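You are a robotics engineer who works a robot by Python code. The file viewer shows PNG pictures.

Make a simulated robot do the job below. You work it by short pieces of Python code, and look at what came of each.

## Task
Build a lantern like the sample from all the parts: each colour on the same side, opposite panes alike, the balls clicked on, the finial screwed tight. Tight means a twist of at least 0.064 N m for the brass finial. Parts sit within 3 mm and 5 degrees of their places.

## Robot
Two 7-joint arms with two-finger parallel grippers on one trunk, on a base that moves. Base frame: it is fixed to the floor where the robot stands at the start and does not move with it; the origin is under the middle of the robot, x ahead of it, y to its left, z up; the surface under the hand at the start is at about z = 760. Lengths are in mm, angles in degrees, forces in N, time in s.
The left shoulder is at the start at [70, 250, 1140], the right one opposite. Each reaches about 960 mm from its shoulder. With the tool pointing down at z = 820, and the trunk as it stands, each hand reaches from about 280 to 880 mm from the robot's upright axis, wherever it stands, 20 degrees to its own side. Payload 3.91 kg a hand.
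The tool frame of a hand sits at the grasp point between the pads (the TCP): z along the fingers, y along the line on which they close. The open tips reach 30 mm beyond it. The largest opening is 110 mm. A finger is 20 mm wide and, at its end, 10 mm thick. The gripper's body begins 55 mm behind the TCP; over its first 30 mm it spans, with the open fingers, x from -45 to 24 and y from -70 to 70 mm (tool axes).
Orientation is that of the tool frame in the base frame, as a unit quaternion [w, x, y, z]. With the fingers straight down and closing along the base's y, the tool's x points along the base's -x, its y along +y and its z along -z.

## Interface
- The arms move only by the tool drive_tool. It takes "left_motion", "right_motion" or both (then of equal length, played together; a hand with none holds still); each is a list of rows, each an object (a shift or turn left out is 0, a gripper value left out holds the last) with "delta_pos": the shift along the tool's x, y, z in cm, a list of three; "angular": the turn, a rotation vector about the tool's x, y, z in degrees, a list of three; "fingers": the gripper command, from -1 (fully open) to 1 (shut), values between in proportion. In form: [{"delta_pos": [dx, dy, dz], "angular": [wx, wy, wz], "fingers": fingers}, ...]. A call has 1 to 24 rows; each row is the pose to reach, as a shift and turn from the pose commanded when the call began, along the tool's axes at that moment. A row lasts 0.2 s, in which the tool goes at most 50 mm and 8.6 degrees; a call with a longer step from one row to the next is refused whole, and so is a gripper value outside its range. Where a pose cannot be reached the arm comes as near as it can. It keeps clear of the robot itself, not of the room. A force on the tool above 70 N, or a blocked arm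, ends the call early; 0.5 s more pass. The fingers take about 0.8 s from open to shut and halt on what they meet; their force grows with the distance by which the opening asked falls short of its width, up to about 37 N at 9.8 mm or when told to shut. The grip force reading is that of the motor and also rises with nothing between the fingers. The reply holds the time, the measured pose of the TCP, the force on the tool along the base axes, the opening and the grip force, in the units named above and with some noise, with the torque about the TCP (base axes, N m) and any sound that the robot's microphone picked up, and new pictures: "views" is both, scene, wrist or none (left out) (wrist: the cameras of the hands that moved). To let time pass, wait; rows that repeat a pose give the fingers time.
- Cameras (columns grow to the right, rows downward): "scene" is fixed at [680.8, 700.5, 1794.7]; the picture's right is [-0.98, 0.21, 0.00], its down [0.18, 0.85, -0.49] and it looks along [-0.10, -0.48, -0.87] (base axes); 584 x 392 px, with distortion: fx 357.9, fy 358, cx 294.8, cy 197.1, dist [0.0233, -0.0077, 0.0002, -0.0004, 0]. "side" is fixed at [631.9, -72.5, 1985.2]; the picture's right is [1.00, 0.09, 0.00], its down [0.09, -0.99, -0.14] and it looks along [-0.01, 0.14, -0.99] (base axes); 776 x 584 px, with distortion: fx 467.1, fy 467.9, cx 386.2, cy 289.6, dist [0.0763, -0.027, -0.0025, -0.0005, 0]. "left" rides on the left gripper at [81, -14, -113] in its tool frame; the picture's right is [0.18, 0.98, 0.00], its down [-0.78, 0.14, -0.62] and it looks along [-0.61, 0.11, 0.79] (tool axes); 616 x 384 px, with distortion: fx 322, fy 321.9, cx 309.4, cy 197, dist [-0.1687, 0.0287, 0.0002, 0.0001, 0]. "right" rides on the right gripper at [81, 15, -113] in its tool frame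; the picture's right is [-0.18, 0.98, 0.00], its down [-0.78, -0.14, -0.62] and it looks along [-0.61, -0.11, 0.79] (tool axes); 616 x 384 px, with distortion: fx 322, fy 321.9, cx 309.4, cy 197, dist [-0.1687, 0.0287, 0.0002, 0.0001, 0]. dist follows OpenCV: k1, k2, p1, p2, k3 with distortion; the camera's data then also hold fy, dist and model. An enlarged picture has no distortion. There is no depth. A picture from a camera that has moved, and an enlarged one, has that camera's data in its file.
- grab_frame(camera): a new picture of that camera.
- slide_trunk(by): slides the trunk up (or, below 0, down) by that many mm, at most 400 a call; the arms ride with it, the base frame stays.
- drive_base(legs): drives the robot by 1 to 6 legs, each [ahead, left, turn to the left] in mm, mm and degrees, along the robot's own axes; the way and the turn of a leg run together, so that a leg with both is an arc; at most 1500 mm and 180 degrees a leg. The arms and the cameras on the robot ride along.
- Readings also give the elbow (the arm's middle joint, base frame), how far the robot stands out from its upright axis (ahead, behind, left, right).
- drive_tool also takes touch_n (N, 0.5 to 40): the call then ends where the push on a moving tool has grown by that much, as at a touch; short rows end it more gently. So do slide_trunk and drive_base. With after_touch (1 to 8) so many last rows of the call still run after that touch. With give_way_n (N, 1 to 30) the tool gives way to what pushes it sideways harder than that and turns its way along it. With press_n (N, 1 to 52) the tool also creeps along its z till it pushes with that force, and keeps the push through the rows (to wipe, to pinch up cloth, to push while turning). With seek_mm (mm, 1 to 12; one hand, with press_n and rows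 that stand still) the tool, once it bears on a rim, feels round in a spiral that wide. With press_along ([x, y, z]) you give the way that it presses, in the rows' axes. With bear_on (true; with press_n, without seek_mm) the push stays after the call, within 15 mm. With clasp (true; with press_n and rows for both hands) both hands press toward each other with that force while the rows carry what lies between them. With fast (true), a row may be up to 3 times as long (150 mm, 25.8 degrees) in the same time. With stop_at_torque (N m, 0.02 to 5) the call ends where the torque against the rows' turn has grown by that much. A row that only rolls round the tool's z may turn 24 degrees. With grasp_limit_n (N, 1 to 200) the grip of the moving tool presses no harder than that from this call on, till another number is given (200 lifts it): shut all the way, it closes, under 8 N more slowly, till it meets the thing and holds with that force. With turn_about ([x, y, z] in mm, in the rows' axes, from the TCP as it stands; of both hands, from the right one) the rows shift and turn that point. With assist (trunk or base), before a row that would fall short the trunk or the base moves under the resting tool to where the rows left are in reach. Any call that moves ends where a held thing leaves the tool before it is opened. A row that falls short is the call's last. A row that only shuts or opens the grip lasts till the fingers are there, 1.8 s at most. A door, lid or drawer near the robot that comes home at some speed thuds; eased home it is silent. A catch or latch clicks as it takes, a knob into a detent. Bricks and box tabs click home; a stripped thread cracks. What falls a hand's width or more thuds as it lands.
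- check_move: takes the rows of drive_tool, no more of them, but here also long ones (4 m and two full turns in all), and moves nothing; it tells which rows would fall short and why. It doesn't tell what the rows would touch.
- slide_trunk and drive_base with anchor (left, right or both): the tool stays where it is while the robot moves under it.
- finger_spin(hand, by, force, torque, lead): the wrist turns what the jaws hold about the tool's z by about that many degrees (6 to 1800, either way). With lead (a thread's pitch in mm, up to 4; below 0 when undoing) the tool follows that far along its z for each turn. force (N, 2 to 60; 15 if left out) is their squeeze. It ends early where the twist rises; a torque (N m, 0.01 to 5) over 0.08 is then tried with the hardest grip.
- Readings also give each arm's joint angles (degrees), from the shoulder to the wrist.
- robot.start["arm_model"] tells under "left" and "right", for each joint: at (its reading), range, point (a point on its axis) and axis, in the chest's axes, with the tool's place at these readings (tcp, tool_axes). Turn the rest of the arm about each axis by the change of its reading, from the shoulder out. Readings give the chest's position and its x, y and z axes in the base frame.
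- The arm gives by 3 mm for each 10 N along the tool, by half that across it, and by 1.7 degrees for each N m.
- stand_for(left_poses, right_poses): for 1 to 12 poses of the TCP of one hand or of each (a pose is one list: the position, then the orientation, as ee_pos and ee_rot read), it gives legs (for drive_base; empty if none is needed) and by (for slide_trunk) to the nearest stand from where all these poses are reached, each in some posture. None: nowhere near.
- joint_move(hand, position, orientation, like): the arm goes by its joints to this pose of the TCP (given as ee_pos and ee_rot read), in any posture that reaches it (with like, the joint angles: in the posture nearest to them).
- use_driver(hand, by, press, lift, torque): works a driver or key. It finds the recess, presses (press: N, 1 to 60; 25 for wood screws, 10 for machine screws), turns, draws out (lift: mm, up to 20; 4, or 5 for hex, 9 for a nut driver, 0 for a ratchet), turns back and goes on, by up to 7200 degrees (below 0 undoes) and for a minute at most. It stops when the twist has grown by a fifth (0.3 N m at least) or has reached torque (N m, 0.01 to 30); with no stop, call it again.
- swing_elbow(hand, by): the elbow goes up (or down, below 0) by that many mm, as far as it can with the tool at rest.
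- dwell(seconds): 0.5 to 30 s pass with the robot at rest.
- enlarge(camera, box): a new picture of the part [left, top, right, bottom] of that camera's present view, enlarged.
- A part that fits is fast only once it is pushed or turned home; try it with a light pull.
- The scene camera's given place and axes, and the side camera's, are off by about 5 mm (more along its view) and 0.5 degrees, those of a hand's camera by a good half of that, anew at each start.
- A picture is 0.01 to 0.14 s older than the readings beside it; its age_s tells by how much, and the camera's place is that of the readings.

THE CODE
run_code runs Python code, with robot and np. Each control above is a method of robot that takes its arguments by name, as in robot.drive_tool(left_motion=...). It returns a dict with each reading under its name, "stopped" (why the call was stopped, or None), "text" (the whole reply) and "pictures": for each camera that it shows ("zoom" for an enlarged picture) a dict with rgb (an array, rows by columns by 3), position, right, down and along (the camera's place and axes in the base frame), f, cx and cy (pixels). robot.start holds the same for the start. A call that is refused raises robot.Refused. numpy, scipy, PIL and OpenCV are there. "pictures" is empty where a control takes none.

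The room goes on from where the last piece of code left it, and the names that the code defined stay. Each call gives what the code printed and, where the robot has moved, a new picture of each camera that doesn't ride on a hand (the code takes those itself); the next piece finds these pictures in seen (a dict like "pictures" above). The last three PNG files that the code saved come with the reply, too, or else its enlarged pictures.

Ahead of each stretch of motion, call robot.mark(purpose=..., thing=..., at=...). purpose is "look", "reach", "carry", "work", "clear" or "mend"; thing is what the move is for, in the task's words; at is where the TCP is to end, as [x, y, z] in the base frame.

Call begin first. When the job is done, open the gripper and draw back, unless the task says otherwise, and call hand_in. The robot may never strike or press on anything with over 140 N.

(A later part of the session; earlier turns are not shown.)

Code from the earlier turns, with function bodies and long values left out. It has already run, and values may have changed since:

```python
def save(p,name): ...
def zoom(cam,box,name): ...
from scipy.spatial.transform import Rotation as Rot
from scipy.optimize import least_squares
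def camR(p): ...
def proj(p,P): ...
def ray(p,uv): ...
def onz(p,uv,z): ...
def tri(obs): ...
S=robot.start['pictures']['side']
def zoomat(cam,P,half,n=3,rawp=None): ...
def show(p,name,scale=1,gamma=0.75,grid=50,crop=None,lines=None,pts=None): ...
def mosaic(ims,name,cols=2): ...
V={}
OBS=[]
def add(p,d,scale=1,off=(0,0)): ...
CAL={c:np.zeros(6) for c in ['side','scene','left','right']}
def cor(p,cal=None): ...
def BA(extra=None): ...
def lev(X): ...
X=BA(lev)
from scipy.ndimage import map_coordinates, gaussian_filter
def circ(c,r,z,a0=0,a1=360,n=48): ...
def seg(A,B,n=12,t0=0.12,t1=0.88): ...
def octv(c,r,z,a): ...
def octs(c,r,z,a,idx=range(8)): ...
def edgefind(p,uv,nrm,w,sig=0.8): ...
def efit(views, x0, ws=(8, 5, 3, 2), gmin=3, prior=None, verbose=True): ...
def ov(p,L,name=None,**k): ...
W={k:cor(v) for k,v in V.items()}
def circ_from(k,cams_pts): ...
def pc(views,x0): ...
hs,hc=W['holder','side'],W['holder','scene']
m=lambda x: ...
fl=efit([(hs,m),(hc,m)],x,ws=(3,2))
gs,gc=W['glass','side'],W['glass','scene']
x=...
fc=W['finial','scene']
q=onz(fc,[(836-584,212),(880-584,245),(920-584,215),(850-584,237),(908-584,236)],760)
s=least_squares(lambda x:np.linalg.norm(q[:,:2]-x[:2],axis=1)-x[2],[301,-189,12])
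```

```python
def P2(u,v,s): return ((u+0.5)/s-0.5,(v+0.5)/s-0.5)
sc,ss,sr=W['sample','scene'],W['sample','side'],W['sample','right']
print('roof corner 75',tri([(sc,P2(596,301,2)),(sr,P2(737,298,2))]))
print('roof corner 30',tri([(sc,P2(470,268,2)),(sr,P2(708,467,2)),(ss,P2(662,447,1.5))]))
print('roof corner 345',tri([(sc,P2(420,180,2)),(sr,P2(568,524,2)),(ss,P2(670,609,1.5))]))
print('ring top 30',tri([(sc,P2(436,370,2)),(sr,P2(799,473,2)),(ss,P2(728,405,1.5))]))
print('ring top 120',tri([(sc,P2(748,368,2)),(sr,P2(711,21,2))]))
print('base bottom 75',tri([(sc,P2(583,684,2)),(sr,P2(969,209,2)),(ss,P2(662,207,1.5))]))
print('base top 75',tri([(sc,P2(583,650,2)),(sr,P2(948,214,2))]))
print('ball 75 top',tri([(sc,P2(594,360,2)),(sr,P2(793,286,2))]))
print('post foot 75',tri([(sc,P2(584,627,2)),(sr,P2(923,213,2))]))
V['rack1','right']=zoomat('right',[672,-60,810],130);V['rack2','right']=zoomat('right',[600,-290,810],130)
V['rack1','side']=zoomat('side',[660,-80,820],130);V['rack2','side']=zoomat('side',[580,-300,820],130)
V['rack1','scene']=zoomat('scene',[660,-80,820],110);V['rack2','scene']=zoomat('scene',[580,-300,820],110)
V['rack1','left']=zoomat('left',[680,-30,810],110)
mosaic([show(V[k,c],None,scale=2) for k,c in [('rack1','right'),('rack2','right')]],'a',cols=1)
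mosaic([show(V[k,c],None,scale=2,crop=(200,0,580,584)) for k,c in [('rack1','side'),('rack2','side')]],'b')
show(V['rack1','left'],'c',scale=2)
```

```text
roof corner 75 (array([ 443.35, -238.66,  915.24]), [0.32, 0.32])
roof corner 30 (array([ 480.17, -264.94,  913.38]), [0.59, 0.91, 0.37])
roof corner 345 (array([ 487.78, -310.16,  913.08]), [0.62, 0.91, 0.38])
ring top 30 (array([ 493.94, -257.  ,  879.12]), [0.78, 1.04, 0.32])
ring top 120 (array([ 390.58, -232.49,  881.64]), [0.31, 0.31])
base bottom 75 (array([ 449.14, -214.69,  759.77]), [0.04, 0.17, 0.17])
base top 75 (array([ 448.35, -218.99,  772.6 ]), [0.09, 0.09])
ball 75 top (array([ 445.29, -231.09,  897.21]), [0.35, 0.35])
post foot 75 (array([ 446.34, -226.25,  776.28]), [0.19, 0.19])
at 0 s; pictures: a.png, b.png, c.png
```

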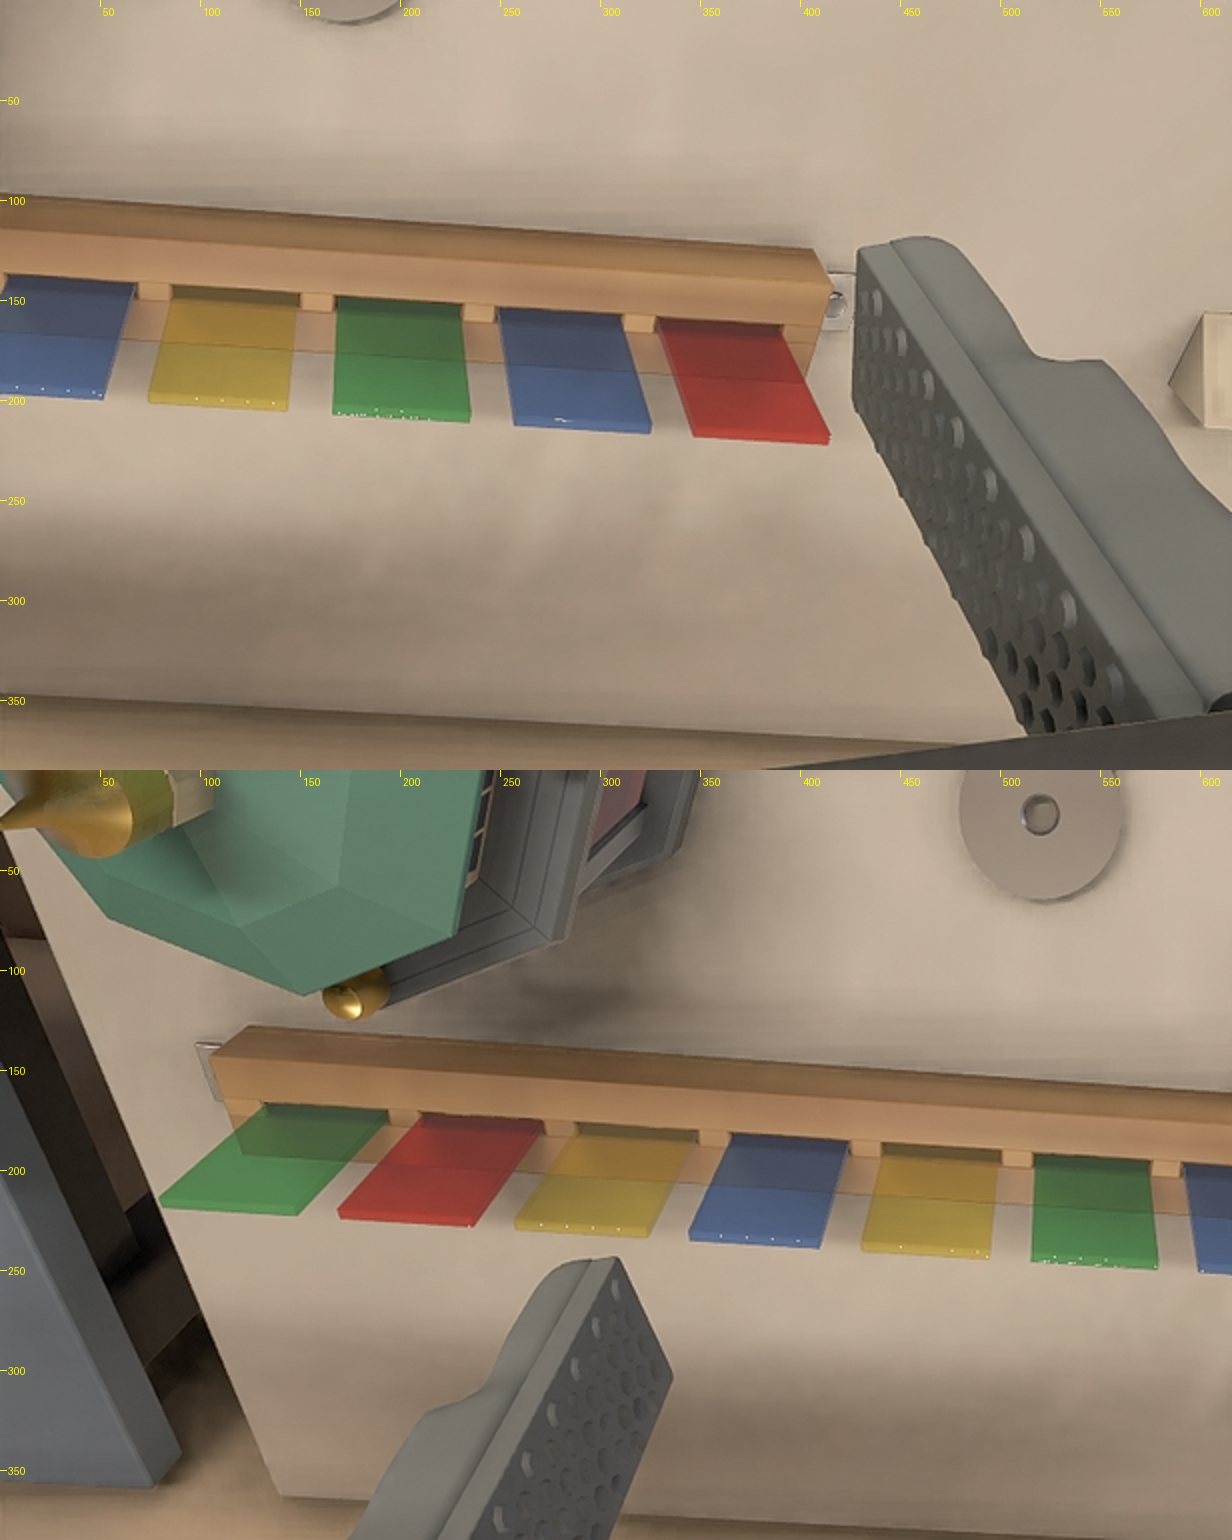

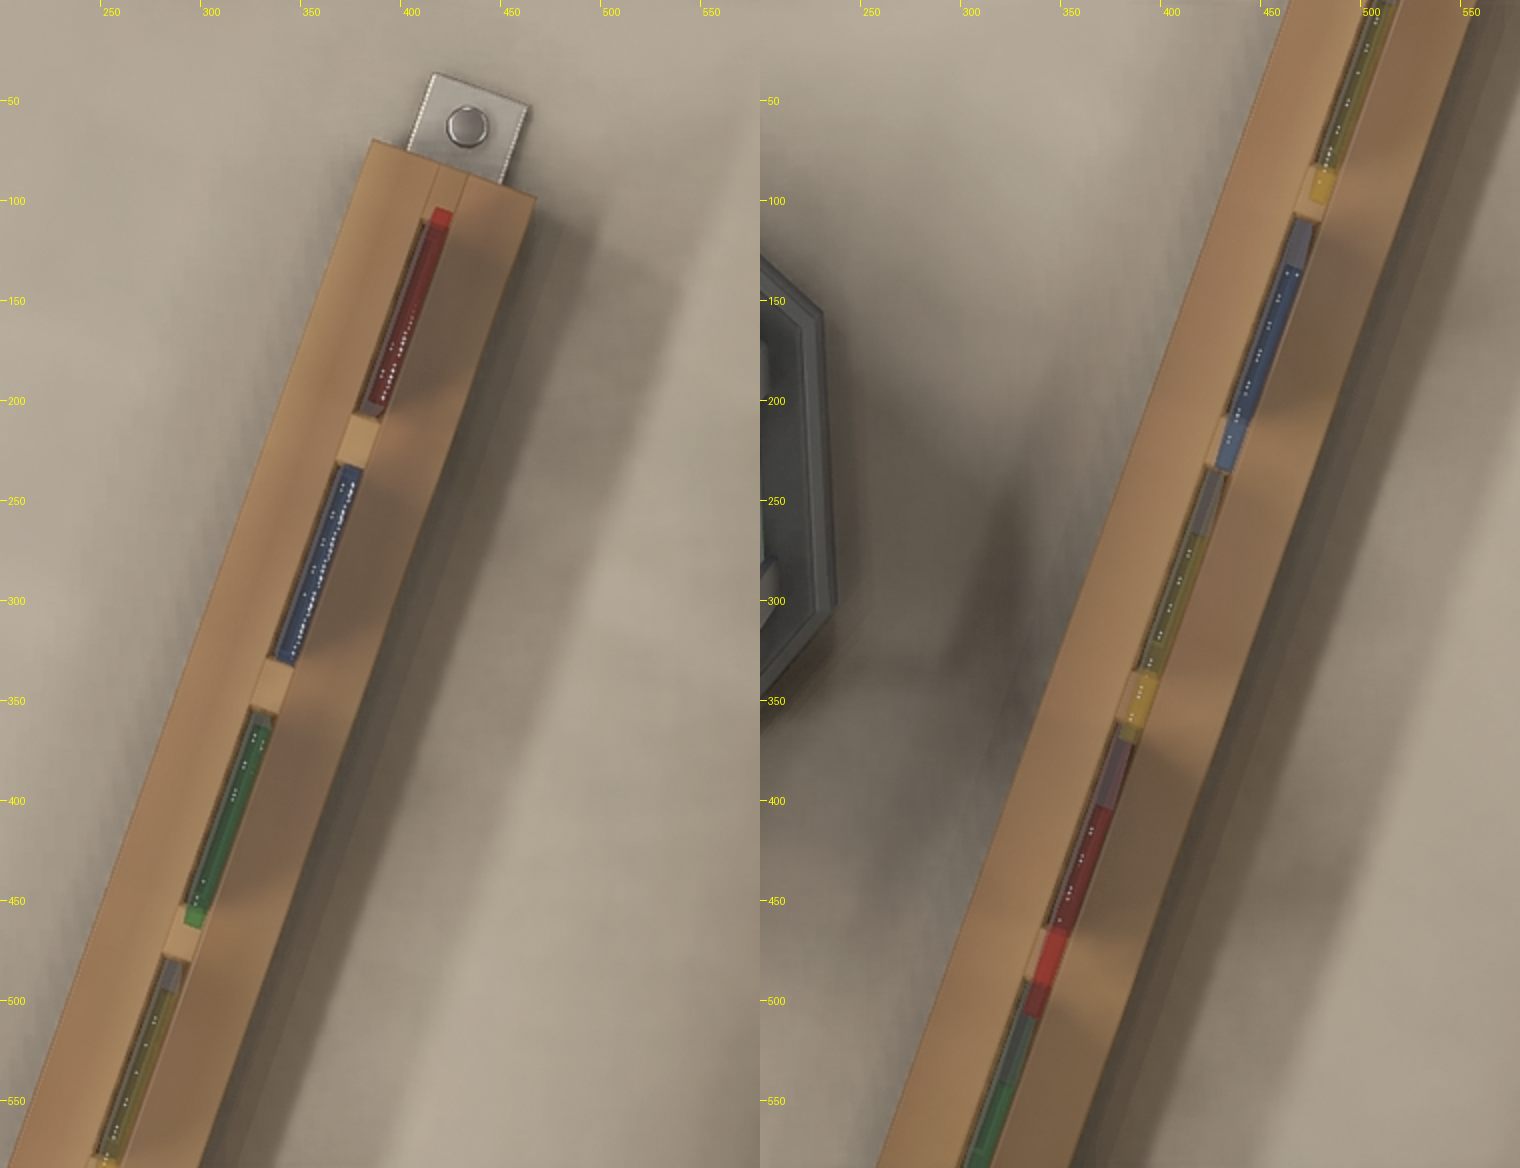

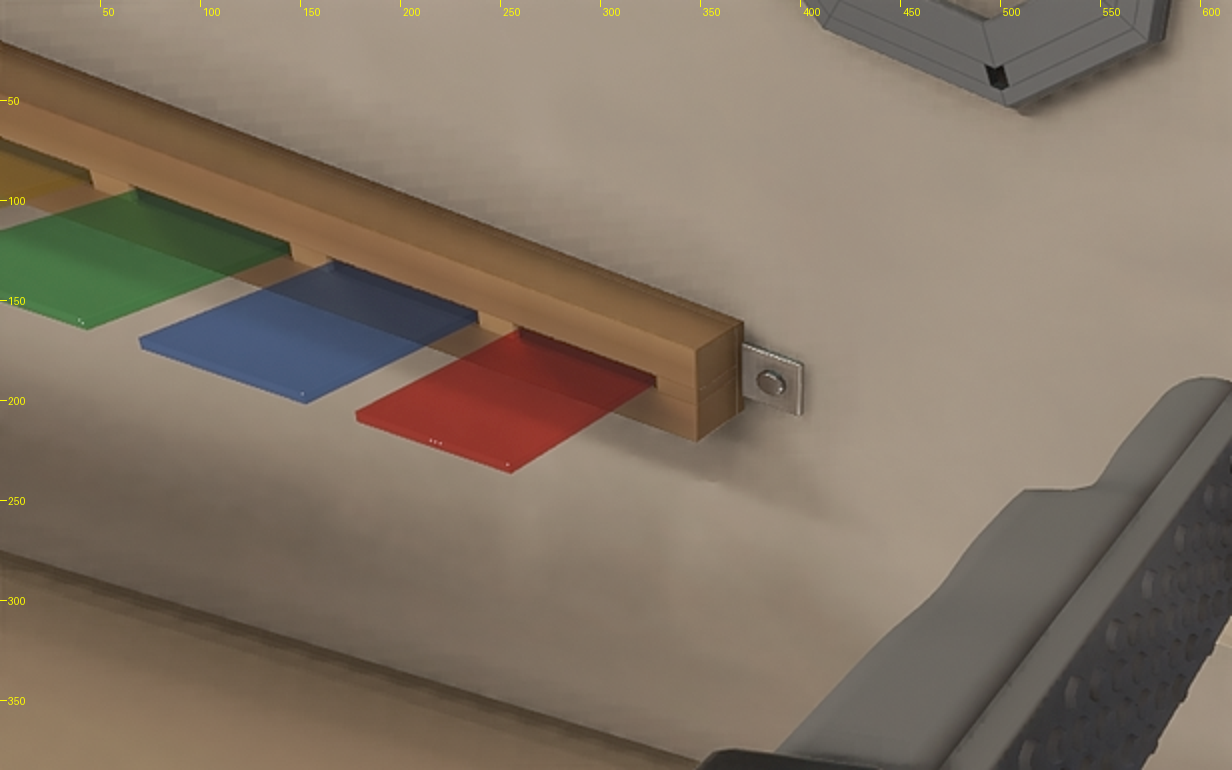

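```python
W={k:cor(v) for k,v in V.items()}
def Ps(u,v,off=0): return ((u-off+0.5)/2-0.5+200,(v+0.5)/2-0.5)
r1,r2,s1,s2,l1=[W[k] for k in [('rack1','right'),('rack2','right'),('rack1','side'),('rack2','side'),('rack1','left')]]
pp=[tri([(r1,P2(829,440,2)),(s1,Ps(443,210)),(l1,P2(511,468,2))]),tri([(r1,P2(694,433,2)),(s1,Ps(376,403)),(l1,P2(357,416,2))]),
tri([(r1,P2(651,429,2)),(s1,Ps(353,466)),(l1,P2(305,398,2))]),tri([(r1,P2(514,422,2)),(s1,Ps(285,663)),(l1,P2(140,343,2))]),
tri([(r1,P2(471,418,2)),(s1,Ps(262,728))]),tri([(r1,P2(333,411,2)),(s1,Ps(193,926))]),
tri([(r2,P2(819,1244-770,2)),(s2,Ps(1294,266,760))]),tri([(r2,P2(690,1236-770,2)),(s2,Ps(1223,470,760))]),
tri([(r2,P2(474,1222-770,2)),(s2,Ps(1105,807,760))]),tri([(r2,P2(339,1214-770,2)),(s2,Ps(1031,1016,760))]),tri([(r2,P2(297,1211-770,2)),(s2,Ps(1006,1086,760))])]
for q in pp: print(q)
print('rack top corners',tri([(s1,Ps(373,139)),(l1,P2(695,349,2))]),tri([(s1,Ps(537,197)),(l1,P2(697,441,2))]))
print('thick',np.linalg.norm(onz(s1,Ps(435,208),862)-onz(s1,Ps(452,213),862)),'slot',np.linalg.norm(onz(s1,Ps(352,413),790)-onz(s1,Ps(381,422),790)))
# base plate, ring, drum, roof models
def mbase(x): return octs(x,x[3],x[4],x[2])
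show(W['ring','side'],'a',scale=1.5,lines=[proj(W['ring','side'],octv([476.4,132.2],r,770.6,8.2)) for r in (47,62.5,71,76)])
V['post','left']=zoomat('left',[640,510,876],25);V['post2','left']=zoomat('left',[548,412,876],25);V['post3','left']=zoomat('left',[527,458,876],25);V['post4','side']=zoomat('side',[548,412,876],25)
mosaic([show(V[k],None) for k in [('post','left'),('post2','left'),('post3','left'),('post4','side')]],'b')
```

```text
(array([668.56,   6.17, 861.04]), [0.64, 0.35, 0.39])
(array([657.89, -36.34, 860.97]), [0.89, 0.49, 0.57])
(array([654.08, -49.98, 860.98]), [0.68, 0.34, 0.51])
(array([643.46, -92.69, 860.96]), [0.84, 0.41, 0.59])
(array([ 639.7 , -106.33,  862.03]), [0.08, 0.08])
(array([ 628.97, -148.66,  862.64]), [0.22, 0.22])
(array([ 610.73, -218.55,  861.69]), [0.3, 0.3])
(array([ 600.01, -261.14,  861.25]), [0.12, 0.12])
(array([ 582.22, -331.19,  860.34]), [0.21, 0.21])
(array([ 571.13, -373.94,  860.67]), [0.15, 0.15])
(array([ 567.65, -388.07,  859.91]), [0.56, 0.56])
rack top corners (array([652.9 ,  25.7 , 788.15]), [0.47, 0.47]) (array([691.5 ,  15.91, 788.59]), [0.42, 0.42])
thick 3.799997874177869 slot 6.889991419072929
at 0 s; pictures: a.png, b.png
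```

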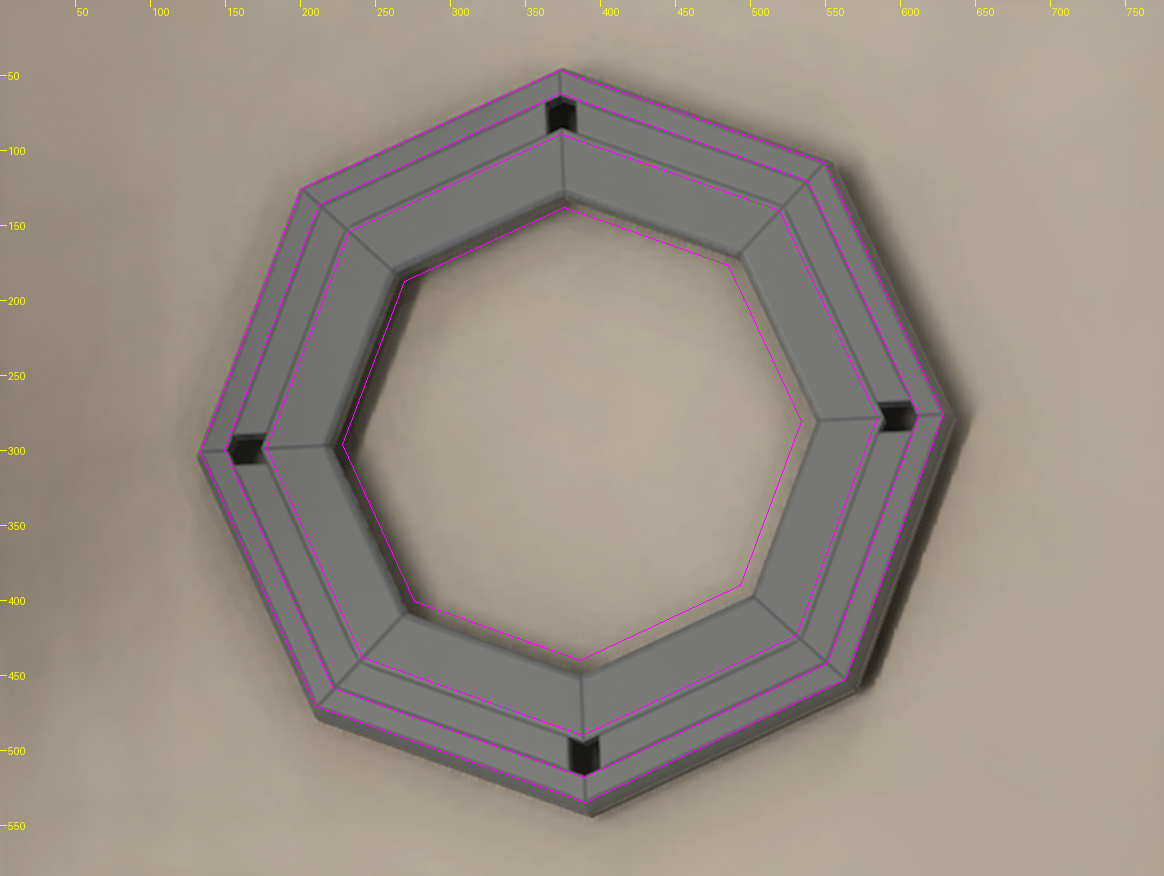

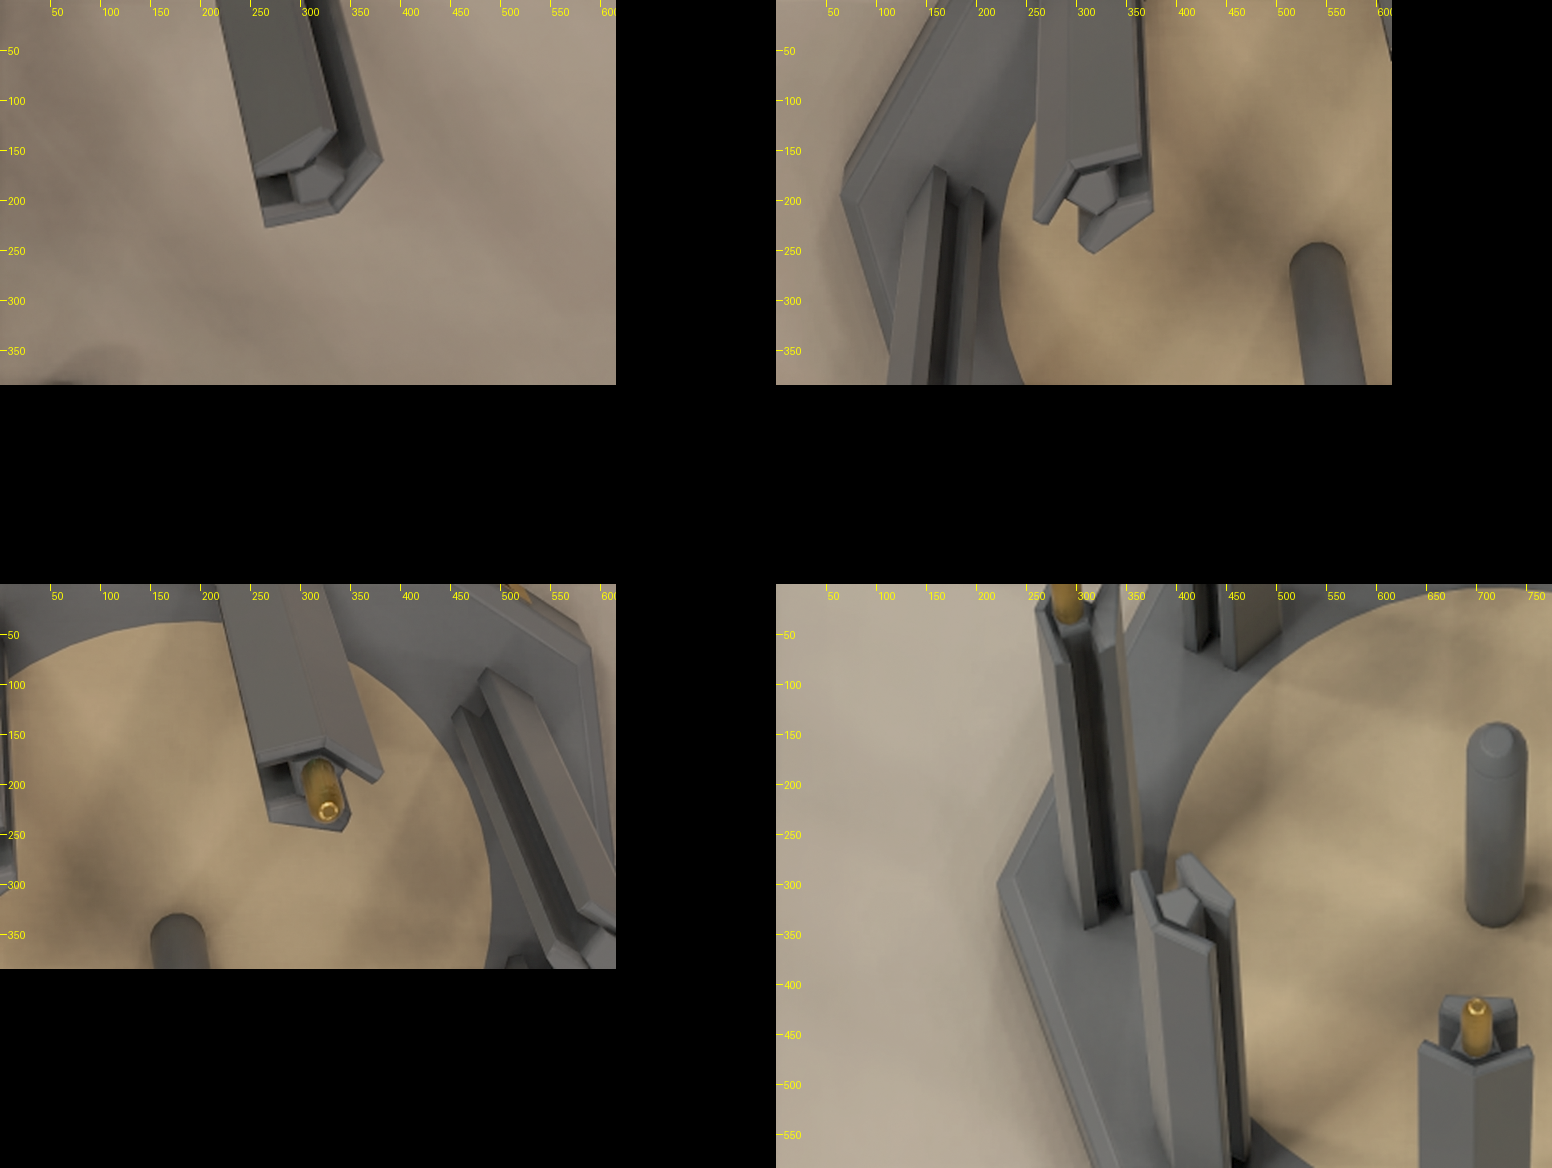

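```python
for i in range(4):
    r=robot.grab_frame(camera='right'); p=r['pictures']['right']
    print(list(r.keys()) if i==0 else '',p['position'],p['right'],p['along'])
print(r['text'])
V['gl','scene']=zoomat('scene',[473,392,1200],110);V['gl','side']=zoomat('side',[473,392,1200],110);V['gr','scene']=zoomat('scene',[488,-112,1190],110)
show(V['gl','scene'],'a',scale=2);show(V['gl','side'],'b',scale=1.5);show(V['gr','scene'],'c',scale=2)
```

```text
['stopped', 'text', 'taken', 'pictures'] [ 407.4  -95.6 1243.1] [0.18 0.98 0.  ] [ 0.61 -0.11 -0.79]
 [ 407.4  -95.6 1243.1] [0.18 0.98 0.  ] [ 0.61 -0.11 -0.79]
 [ 407.4  -95.6 1243.1] [0.18 0.98 0.  ] [ 0.61 -0.11 -0.79]
 [ 407.4  -95.6 1243.1] [0.18 0.98 0.  ] [ 0.61 -0.11 -0.79]
taken
at 0 s; pictures: a.png, b.png, c.png
```

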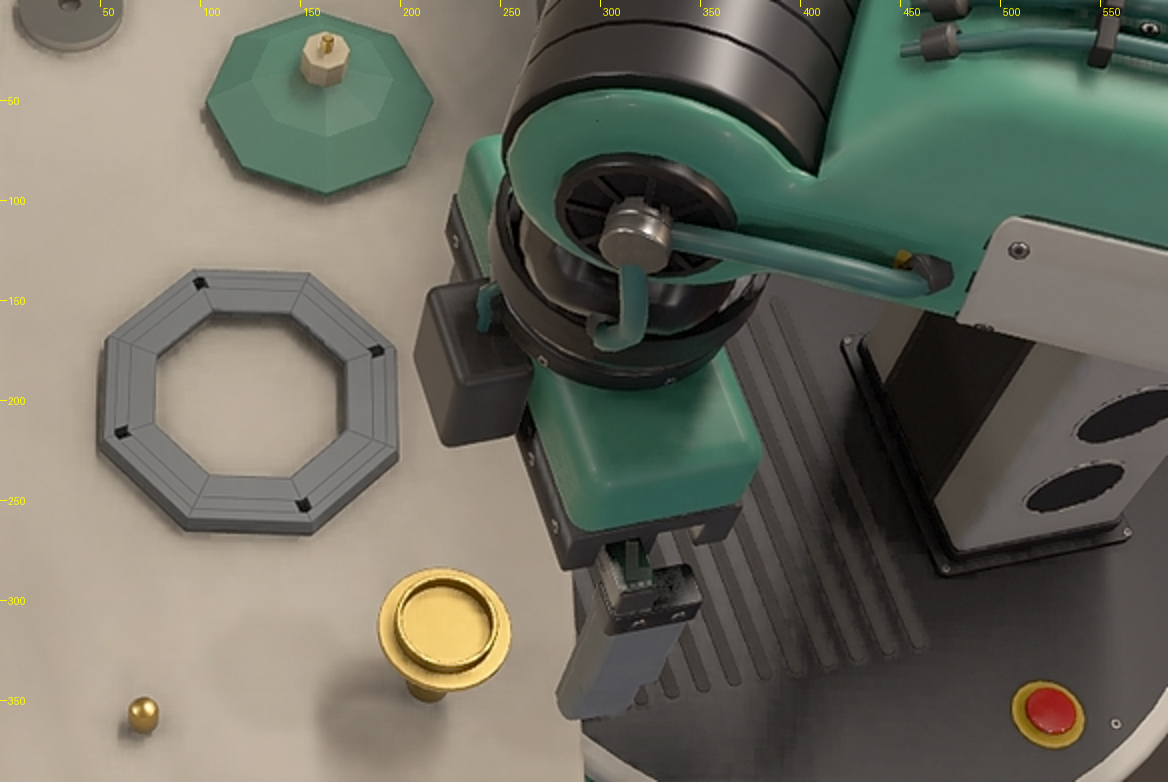

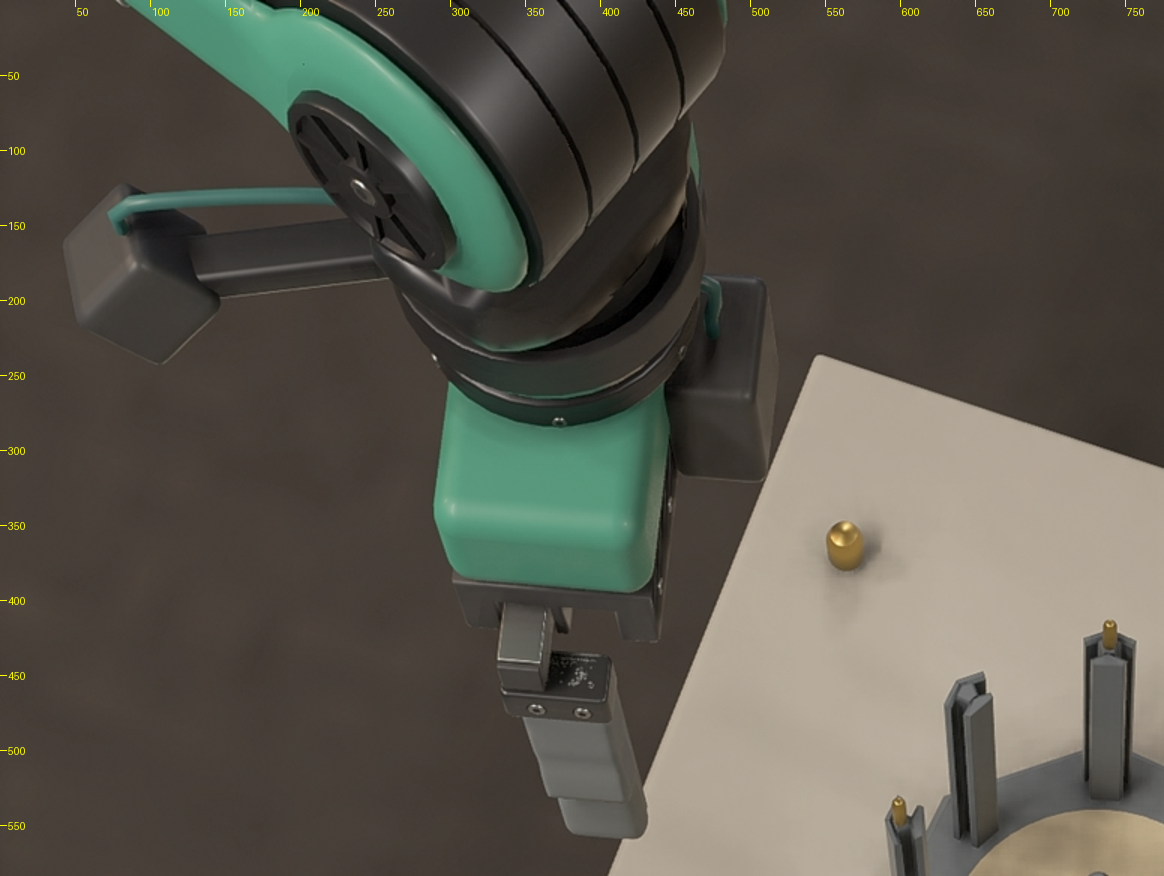

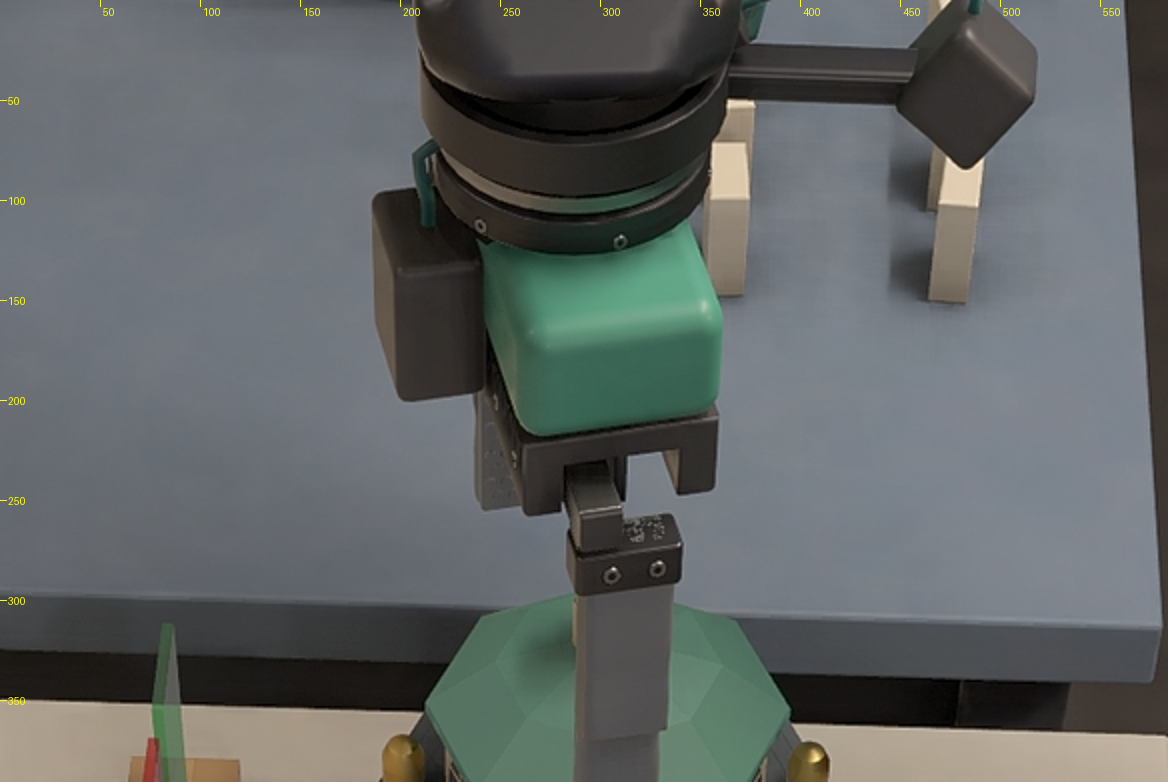

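```python
W={k:cor(v) for k,v in V.items()}
tl=np.array([474.6,392.5,1155.3]);tr=np.array([488.4,-110.6,1130.1])
print('rail L side',onz(W['gl','side'],[P2(469,627,1.5),P2(657,641,1.5)],tl[2]+55)-tl)
print('rail L scene',onz(W['gl','scene'],[P2(565,570,2),P2(727,540,2)],tl[2]+55)-tl)
print('rail R scene',onz(W['gr','scene'],[P2(526,516,2),P2(714,491,2)],tr[2]+55)-tr)
print('finger carrier',onz(W['gr','scene'],[P2(578,594,2),P2(681,582,2)],tr[2]+45)-tr)
print('chest front',onz(S,[(150,218),(163,255),(155,345),(125,382)],1200))
AM=robot.start['arm_model']
def fk(h,q):
    m=AM[h]; R=np.eye(3); t=np.zeros(3); pts=[]
    for i in range(7):
        a=np.array(m['axis'][i]); a=a/np.linalg.norm(a); p=np.array(m['point'][i])
        pts.append(R@p+t)
        Ri=Rot.from_rotvec(a*np.radians(q[i]-m['at'][i])).as_matrix()
        t=t+R@(p-Ri@p); R=R@Ri
    return R@np.array(m['tcp'])+t, R@np.array(m['tool_axes']).T, np.array(pts)
def Rt(psi): return Rot.from_euler('z',psi,degrees=True).as_matrix()@np.diag([-1.,1,-1])
def quat(R):
    x,y,z,w=Rot.from_matrix(R).as_quat(); return [w,x,y,z]
def pose(P,psi): return [float(v) for v in list(P)+quat(Rt(psi))]
RP=[pose(*a) for a in [([512,-124,800],0),([594,461,810],0),([562,-409,880],75.6),([652,439,890],69.7),([619,518,890],159.7),([476,132,800],0),([398,-33,830],0),([295,-194,800],0),([594,461,1000],0)]]
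LP=[pose(*a) for a in [([432,293,850],0),([594,461,880],0),([810,350,800],0),([870,269,820],0),([943,475,800],0),([486,618,800],0),([772,518,800],0),([564,285,800],0)]]
print(robot.stand_for(left_poses=LP,right_poses=RP)['text'])
print(robot.stand_for(left_poses=LP)['text'])
print(robot.stand_for(right_poses=RP)['text'])
for h in AM:
    P=np.array(AM[h]['point']); print(np.linalg.norm(P[3]-P[1]),np.linalg.norm(P[5]-P[3]))
```

```text
rail L side [[-22.78 -53.44  55.  ]
 [ 22.1  -52.84  55.  ]]
rail L scene [[ 21.12  54.14  55.  ]
 [-23.88  54.55  55.  ]]
rail R scene [[ 23.    54.33  55.  ]
 [-22.09  54.78  55.  ]]
finger carrier [[ 14.08  71.11  45.  ]
 [-10.49  72.01  45.  ]]
chest front [[ 211.11  127.88 1200.  ]
 [ 241.79   66.36 1200.  ]
 [ 252.    -84.01 1200.  ]
 [ 214.69 -146.51 1200.  ]]
legs: [[300.0, 300.0, 0.0]]
by: 200.0
legs: [[300.0, 150.0, 0.0], [0.0, 0.0, -15.0]]
by: 200.0
legs: [[150.0, 300.0, 0.0]]
by: 100.0
400.4182813009416 370.4847770151967
400.48975018095035 370.54276406374476
at 0 s; pictures: scene, side
```

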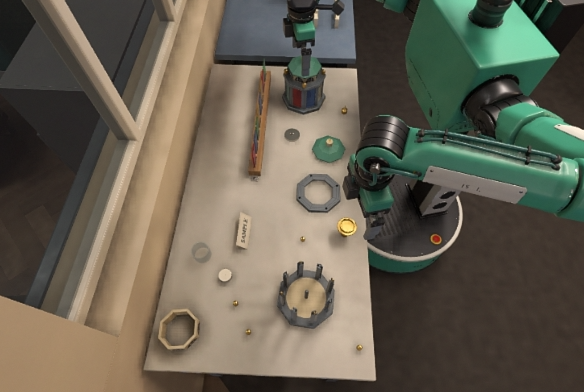

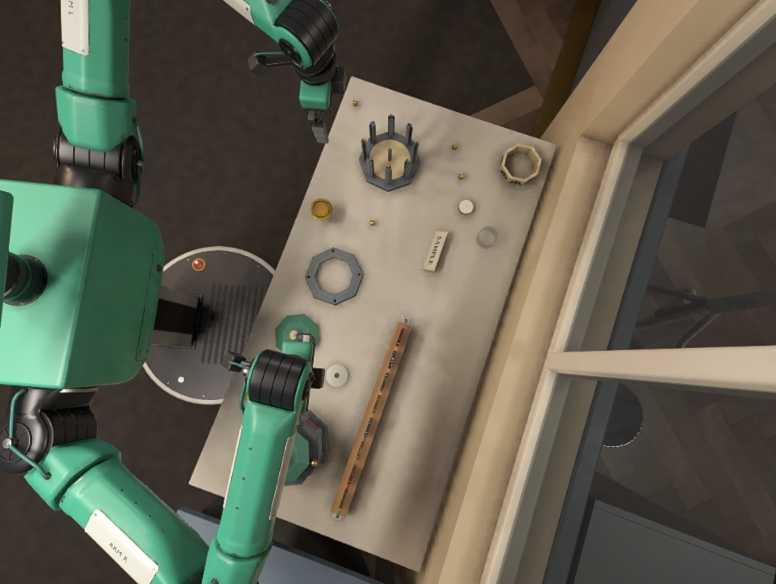

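```python
def unit(v): v=np.asarray(v,float); return v/np.linalg.norm(v,axis=-1,keepdims=True)
def dav(Rs,a1,a2,a3):
    # R=R(a1,t1)R(a2,t2)R(a3,t3), a2 perp to a1,a3 ; returns both branches (N,2,3) deg
    a2=unit(a2-a1*(a1@a2)); a3=unit(a3-a2*(a2@a3))
    v=Rs@a3; A=a1@a3; B=a1@np.cross(a2,a3); c=np.clip(v@a1,-1,1)
    out=[]
    for s in (1,-1):
        t2=np.arctan2(B,A)+s*np.arccos(c)
        R2=Rot.from_rotvec(t2[:,None]*a2).as_matrix(); w=R2@a3
        wp=w-np.outer(w@a1,a1); vp=v-np.outer(v@a1,a1)
        t1=np.arctan2(np.cross(wp,vp)@a1,(wp*vp).sum(1))
        R3=np.swapaxes(Rot.from_rotvec(t1[:,None]*a1).as_matrix()@R2,1,2)@Rs
        t3=Rot.from_matrix(R3).as_rotvec()@a3
        out.append(np.degrees(np.c_[t1,t2,t3]))
    return np.stack(out,1)
wrap=lambda a:(np.asarray(a)+180)%360-180
def ikall(h,P,R,n=72):
    m=AM[h]; pt=np.array(m['point']); ax=unit(m['axis']); at=np.array(m['at'])
    Sh,E0,W0=pt[1],pt[3],pt[5]; l1=np.linalg.norm(E0-Sh); l2=np.linalg.norm(W0-E0)
    R0=np.array(m['tool_axes']).T; U,_,Vt=np.linalg.svd(R0); R0=U@Vt
    Rd=R@R0.T; Wc=P+Rd@(W0-np.array(m['tcp'])); d=np.linalg.norm(Wc-Sh)
    if d>l1+l2-2 or d<60: return None
    e=(Wc-Sh)/d; a=(l1*l1-l2*l2+d*d)/(2*d); rho=np.sqrt(l1*l1-a*a)
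    up=unit(np.array([0,0,1.])-e*e[2]); sd=np.cross(e,up)*(1 if h=='right' else -1)
    ph=np.linspace(-np.pi,np.pi,n,endpoint=False)
    E=Sh+a*e+rho*(np.cos(ph)[:,None]*up+np.sin(ph)[:,None]*sd)
    u=unit(E-Sh); f=unit(Wc-E); nn=unit(np.cross(u,f))
    u0=unit(E0-Sh); f0=unit(W0-E0); n0=unit(np.cross(u0,f0))
    Ru=np.stack([u,nn,np.cross(u,nn)],2)@np.stack([u0,n0,np.cross(u0,n0)])
    Rf=np.stack([f,nn,np.cross(f,nn)],2)@np.stack([f0,n0,np.cross(f0,n0)])
    q4=np.degrees(np.arccos((u*f).sum(1)))
    s=wrap(dav(Ru,*ax[:3])+at[:3]); w=wrap(dav(np.swapaxes(Rf,1,2)@Rd,*ax[4:])+at[4:])
    Q=np.array([[np.c_[s[:,i],q4,w[:,j]] for j in (0,1)] for i in (0,1)])
    return Q,E,Wc,np.degrees(ph)
def chestfree(A,B):
    t=np.linspace(0.0,1,8)[:,None,None]; p=A*(1-t)+B*t
    d=np.maximum(np.abs(p-[30,0,0])-[160,150,190],0)
    return np.linalg.norm(d,axis=2).min(0)
def best(h,P,psi,st,j7=True,wsign=None):
    Rz=Rot.from_euler('z',st[2],degrees=True).as_matrix()
    r=ikall(h,Rz.T@(np.array(P,float)-[st[0],st[1],st[3]]),Rz.T@Rt(psi))
    if r is None: return -99,None,None
    Q,E,Wc,ph=r; rg=np.array(AM[h]['range'])
    mg=np.minimum(Q-rg[:,0],rg[:,1]-Q)
    mg=(mg if j7 else mg[...,:6]).min(-1)
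    ws=wsign or np.sign(AM[h]['at'][5])
    mg=np.where(np.sign(Q[...,5])==ws,mg,-99)
    cl=np.minimum(chestfree(E,Wc[None]),chestfree(E,(E+np.array(AM[h]['point'][1]))/2)+20)
    mg=np.minimum(mg,(cl-55)/2); mg=np.minimum(mg,(E[:,2]+st[3]-1000)/3)
    k=np.unravel_index(np.argmax(mg),mg.shape)
    return mg[k],Q[k],ph[k[2]]
print(best('right',[488,-111,1130],0,(3,1,0,1139)),best('left',[474,392,1156],0,(3,1,0,1139)))
RT={'disc':[512,-124,792],'b0':[594,461,810],'p8':[562,-409,872],'p8u':[562,-409,1020],'p1':[663,-15,872],'bfar':[645,500,885],'bfaru':[645,500,1020],'roof':[398,-33,825],'roofu':[398,-33,980],'fin':[295,-194,792],'finu':[330,-150,1000],'top':[594,461,1020]}
LT={'hold':[432,293,850],'holdu':[432,293,1000],'b':[594,461,875],'bu':[594,461,1020],'glass':[870,269,812],'drum':[943,475,805],'ballA':[486,618,792],'ballAu':[486,618,950],'ring':[476,132,792]}
nrm=np.array([np.cos(np.radians(-14.6)),np.sin(np.radians(-14.6))]); e0=nrm@[468,697]
out=[]
for dist in (170,210,250):
  for y in (150,220,290,360):
    x=(e0-dist-nrm[1]*y)/nrm[0]
    for hd in (-20,-10,0,10):
      for z in (1139,1220,1300):
        st=(x,y,hd,z)
        a={k:best('right',P,0,st,False)[0] for k,P in RT.items()}; a.update({'L'+k:best('left',P,0,st,False)[0] for k,P in LT.items()})
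        k=min(a,key=a.get); out.append((round(a[k],1),dist,round(x),y,hd,z,k))
for d in (170,210,250):
    for o in sorted([o for o in out if o[1]==d],reverse=True)[:6]: print(o)
```

```text
(np.float64(32.40843126929224), array([ 129.76,   32.43, -110.37,  103.72,  -57.76,   82.59, -111.  ]), np.float64(64.99999999999997)) (np.float64(24.551500941250424), array([-18.56, 122.45,  31.62, 103.85, 122.08, -88.25,  33.43]), np.float64(69.99999999999997))
(np.float64(-1.8), 170, 186, 290, -10, 1300, 'Lholdu')
(np.float64(-4.2), 170, 205, 360, -20, 1300, 'Lholdu')
(np.float64(-4.7), 170, 205, 360, -10, 1300, 'Lholdu')
(np.float64(-5.0), 170, 186, 290, 0, 1300, 'roofu')
(np.float64(-5.2), 170, 186, 290, -10, 1220, 'roofu')
(np.float64(-5.8), 170, 186, 290, -10, 1139, 'roofu')
(np.float64(4.6), 210, 163, 360, -10, 1300, 'LballAu')
(np.float64(-0.2), 210, 145, 290, -10, 1139, 'bfaru')
(np.float64(-0.6), 210, 145, 290, -10, 1220, 'bfar')
(np.float64(-1.0), 210, 163, 360, -20, 1300, 'bfar')
(np.float64(-1.5), 210, 163, 360, -10, 1220, 'LballAu')
(np.float64(-1.9), 210, 145, 290, -10, 1300, 'bfar')
(np.float64(4.7), 250, 122, 360, -10, 1220, 'LballAu')
(np.float64(2.7), 250, 122, 360, -10, 1139, 'LballAu')
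(np.float64(-2.6), 250, 104, 290, -10, 1139, 'bfaru')
(np.float64(-2.9), 250, 122, 360, -20, 1139, 'LballAu')
(np.float64(-3.2), 250, 122, 360, -20, 1220, 'bfar')
(np.float64(-3.5), 250, 104, 290, -10, 1220, 'bfar')
at 0 s; pictures: none, as the robot has not moved
```

```python
AT={'disc':[512,-124,792],'discu':[512,-124,950],'b0':[594,461,810],'p8':[562,-409,872],'p8u':[562,-409,1010],'p1':[663,-15,872],'bnear':[550,415,885],'bnearu':[550,415,1020],'roof':[398,-33,825],'roofu':[420,0,980],'fin':[295,-194,792],'finu':[340,-150,950],
'hold':[432,293,850],'holdu':[480,330,1000],'glass':[870,269,812],'drum':[943,475,805],'ballA':[486,618,792],'ballAu':[486,618,950],'ring':[476,132,792],'ringu':[500,250,950]}
out=[]
for dist in (190,230,270,310):
  for y in (-60,0,60,120,180):
    x=(e0-dist-nrm[1]*y)/nrm[0]
    for hd in (-60,-50,-40,-30,-20):
      for z in (1180,1260,1340):
        st=(x,y,hd,z)
        a={}
        for k in ['drum','p8']+list(AT):
            a[k]=best('left',AT[k],0,st,False)[0]
            if a[k]<-20: break
        ks=sorted(a,key=a.get); out.append((round(float(a[ks[0]]),1),dist,round(x),y,hd,z,[(k,round(float(a[k]))) for k in ks[:3]]))
for d in (190,230,270,310):
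    for o in sorted([o for o in out if o[1]==d],reverse=True)[:5]: print(o)
```

```text
(2.2, 190, 106, 60, -40, 1340, [('holdu', 2), ('ringu', 6), ('roofu', 8)])
(2.2, 190, 106, 60, -50, 1340, [('roofu', 2), ('holdu', 3), ('ringu', 5)])
(-0.7, 190, 90, 0, -30, 1180, [('roofu', -1), ('hold', 0), ('ringu', 0)])
(-0.8, 190, 121, 120, -60, 1340, [('holdu', -1), ('ringu', 1), ('roofu', 3)])
(-2.7, 190, 106, 60, -30, 1260, [('holdu', -3), ('ringu', 1), ('hold', 5)])
(2.7, 230, 80, 120, -60, 1340, [('holdu', 3), ('roofu', 5), ('ringu', 5)])
(1.4, 230, 64, 60, -40, 1260, [('holdu', 1), ('ringu', 3), ('roofu', 5)])
(1.0, 230, 80, 120, -50, 1340, [('holdu', 1), ('ringu', 6), ('roofu', 10)])
(-0.2, 230, 64, 60, -30, 1180, [('hold', 0), ('holdu', 2), ('ringu', 3)])
(-1.9, 230, 64, 60, -50, 1260, [('roofu', -2), ('ringu', 1), ('holdu', 2)])
(1.1, 270, 54, 180, -60, 1340, [('holdu', 1), ('ringu', 7), ('roofu', 13)])
(1.1, 270, 39, 120, -60, 1260, [('roofu', 1), ('holdu', 2), ('ringu', 2)])
(0.3, 270, 39, 120, -50, 1260, [('holdu', 0), ('ringu', 3), ('hold', 6)])
(-1.3, 270, 39, 120, -40, 1180, [('hold', -1), ('holdu', 0), ('ringu', 2)])
(-2.3, 270, 39, 120, -60, 1180, [('ringu', -2), ('hold', -2), ('roofu', -2)])
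(0.6, 310, 13, 180, -60, 1260, [('holdu', 1), ('ringu', 4), ('hold', 7)])
(-2.3, 310, 13, 180, -60, 1180, [('hold', -2), ('holdu', -1), ('ringu', 0)])
(-99.0, 310, 13, 180, -20, 1340, [('drum', -99)])
(-99.0, 310, 13, 180, -20, 1260, [('drum', -99)])
(-99.0, 310, 13, 180, -20, 1180, [('drum', -99)])
at 0 s; pictures: none, as the robot has not moved
```

```python
def search(T,dists,ys,hds,zs,first):
    out=[]
    for dist in dists:
      for y in ys:
        x=(e0-dist-nrm[1]*y)/nrm[0]
        for hd in hds:
          for z in zs:
            st=(x,y,hd,z); a={}
            for k in first+list(T):
                a[k]=best('left',T[k],0,st,False)[0]
                if a[k]<0: break
            ks=sorted(a,key=a.get); out.append((round(float(a[ks[0]]),1),dist,round(x),y,hd,z,[(k,round(float(a[k]))) for k in ks[:4]]))
    for o in sorted(out,reverse=True)[:10]: print(o)
T1={k:v for k,v in AT.items() if k not in('drum','roof','roofu','fin','finu')}
T1['holdu']=[500,360,990]; T1['ringu']=[530,280,940]; T1['ballB']=[772,518,792]
search(T1,(250,280,310),(-30,0,30,60,90),(-45,-35,-25,-15),(1139,1200,1260),['glass','p8'])
T2={k:AT[k] for k in('drum','roof','fin','finu')}; T2['top']=[594,461,1010]; T2['roofu']=[480,150,950]
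search(T2,(210,250,280),(0,60,120,180,240),(-55,-45,-35,-25),(1139,1200,1260),['drum','fin'])
```

```text
(20.7, 310, -34, 0, -45, 1260, [('hold', 21), ('ballB', 22), ('ringu', 26), ('holdu', 26)])
(20.7, 280, -11, -30, -45, 1260, [('hold', 21), ('ballB', 23), ('ring', 24), ('ringu', 24)])
(20.5, 280, -11, -30, -35, 1260, [('hold', 20), ('ballB', 23), ('ballA', 24), ('holdu', 25)])
(18.9, 310, -42, -30, -35, 1200, [('hold', 19), ('ballB', 19), ('glass', 22), ('ring', 24)])
(18.7, 310, -42, -30, -45, 1200, [('hold', 19), ('ballB', 20), ('ring', 21), ('ringu', 26)])
(18.2, 310, -26, 30, -35, 1260, [('p8', 18), ('hold', 19), ('holdu', 22), ('p8u', 23)])
(17.7, 310, -26, 30, -45, 1260, [('hold', 18), ('holdu', 22), ('ringu', 23), ('ring', 26)])
(17.7, 250, 20, -30, -45, 1260, [('hold', 18), ('ringu', 20), ('ring', 20), ('discu', 21)])
(17.6, 310, -34, 0, -35, 1260, [('glass', 18), ('ballB', 20), ('hold', 21), ('ballA', 22)])
(17.6, 280, -3, 0, -35, 1260, [('hold', 18), ('holdu', 21), ('ringu', 23), ('ring', 26)])
(14.8, 280, 44, 180, -35, 1260, [('roofu', 15), ('drum', 16), ('fin', 19), ('top', 22)])
(12.7, 280, 60, 240, -45, 1260, [('roofu', 13), ('top', 15), ('fin', 21), ('finu', 31)])
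(12.0, 280, 44, 180, -35, 1200, [('roofu', 12), ('fin', 19), ('top', 21), ('finu', 28)])
(11.5, 250, 59, 120, -25, 1200, [('roofu', 11), ('drum', 14), ('fin', 14), ('finu', 23)])
(11.3, 250, 75, 180, -35, 1260, [('roofu', 11), ('fin', 16), ('top', 17), ('finu', 26)])
(11.1, 280, 44, 180, -35, 1139, [('roofu', 11), ('fin', 18), ('top', 22), ('finu', 29)])
(10.9, 280, 60, 240, -35, 1139, [('fin', 11), ('roofu', 16), ('top', 17), ('finu', 21)])
(10.8, 280, 60, 240, -35, 1200, [('fin', 11), ('top', 16), ('roofu', 17), ('finu', 21)])
(10.5, 250, 59, 120, -25, 1139, [('roofu', 11), ('fin', 13), ('finu', 23), ('drum', 25)])
(10.1, 280, 60, 240, -35, 1260, [('fin', 10), ('top', 17), ('roofu', 20), ('finu', 20)])
at 0 s; pictures: none, as the robot has not moved
```

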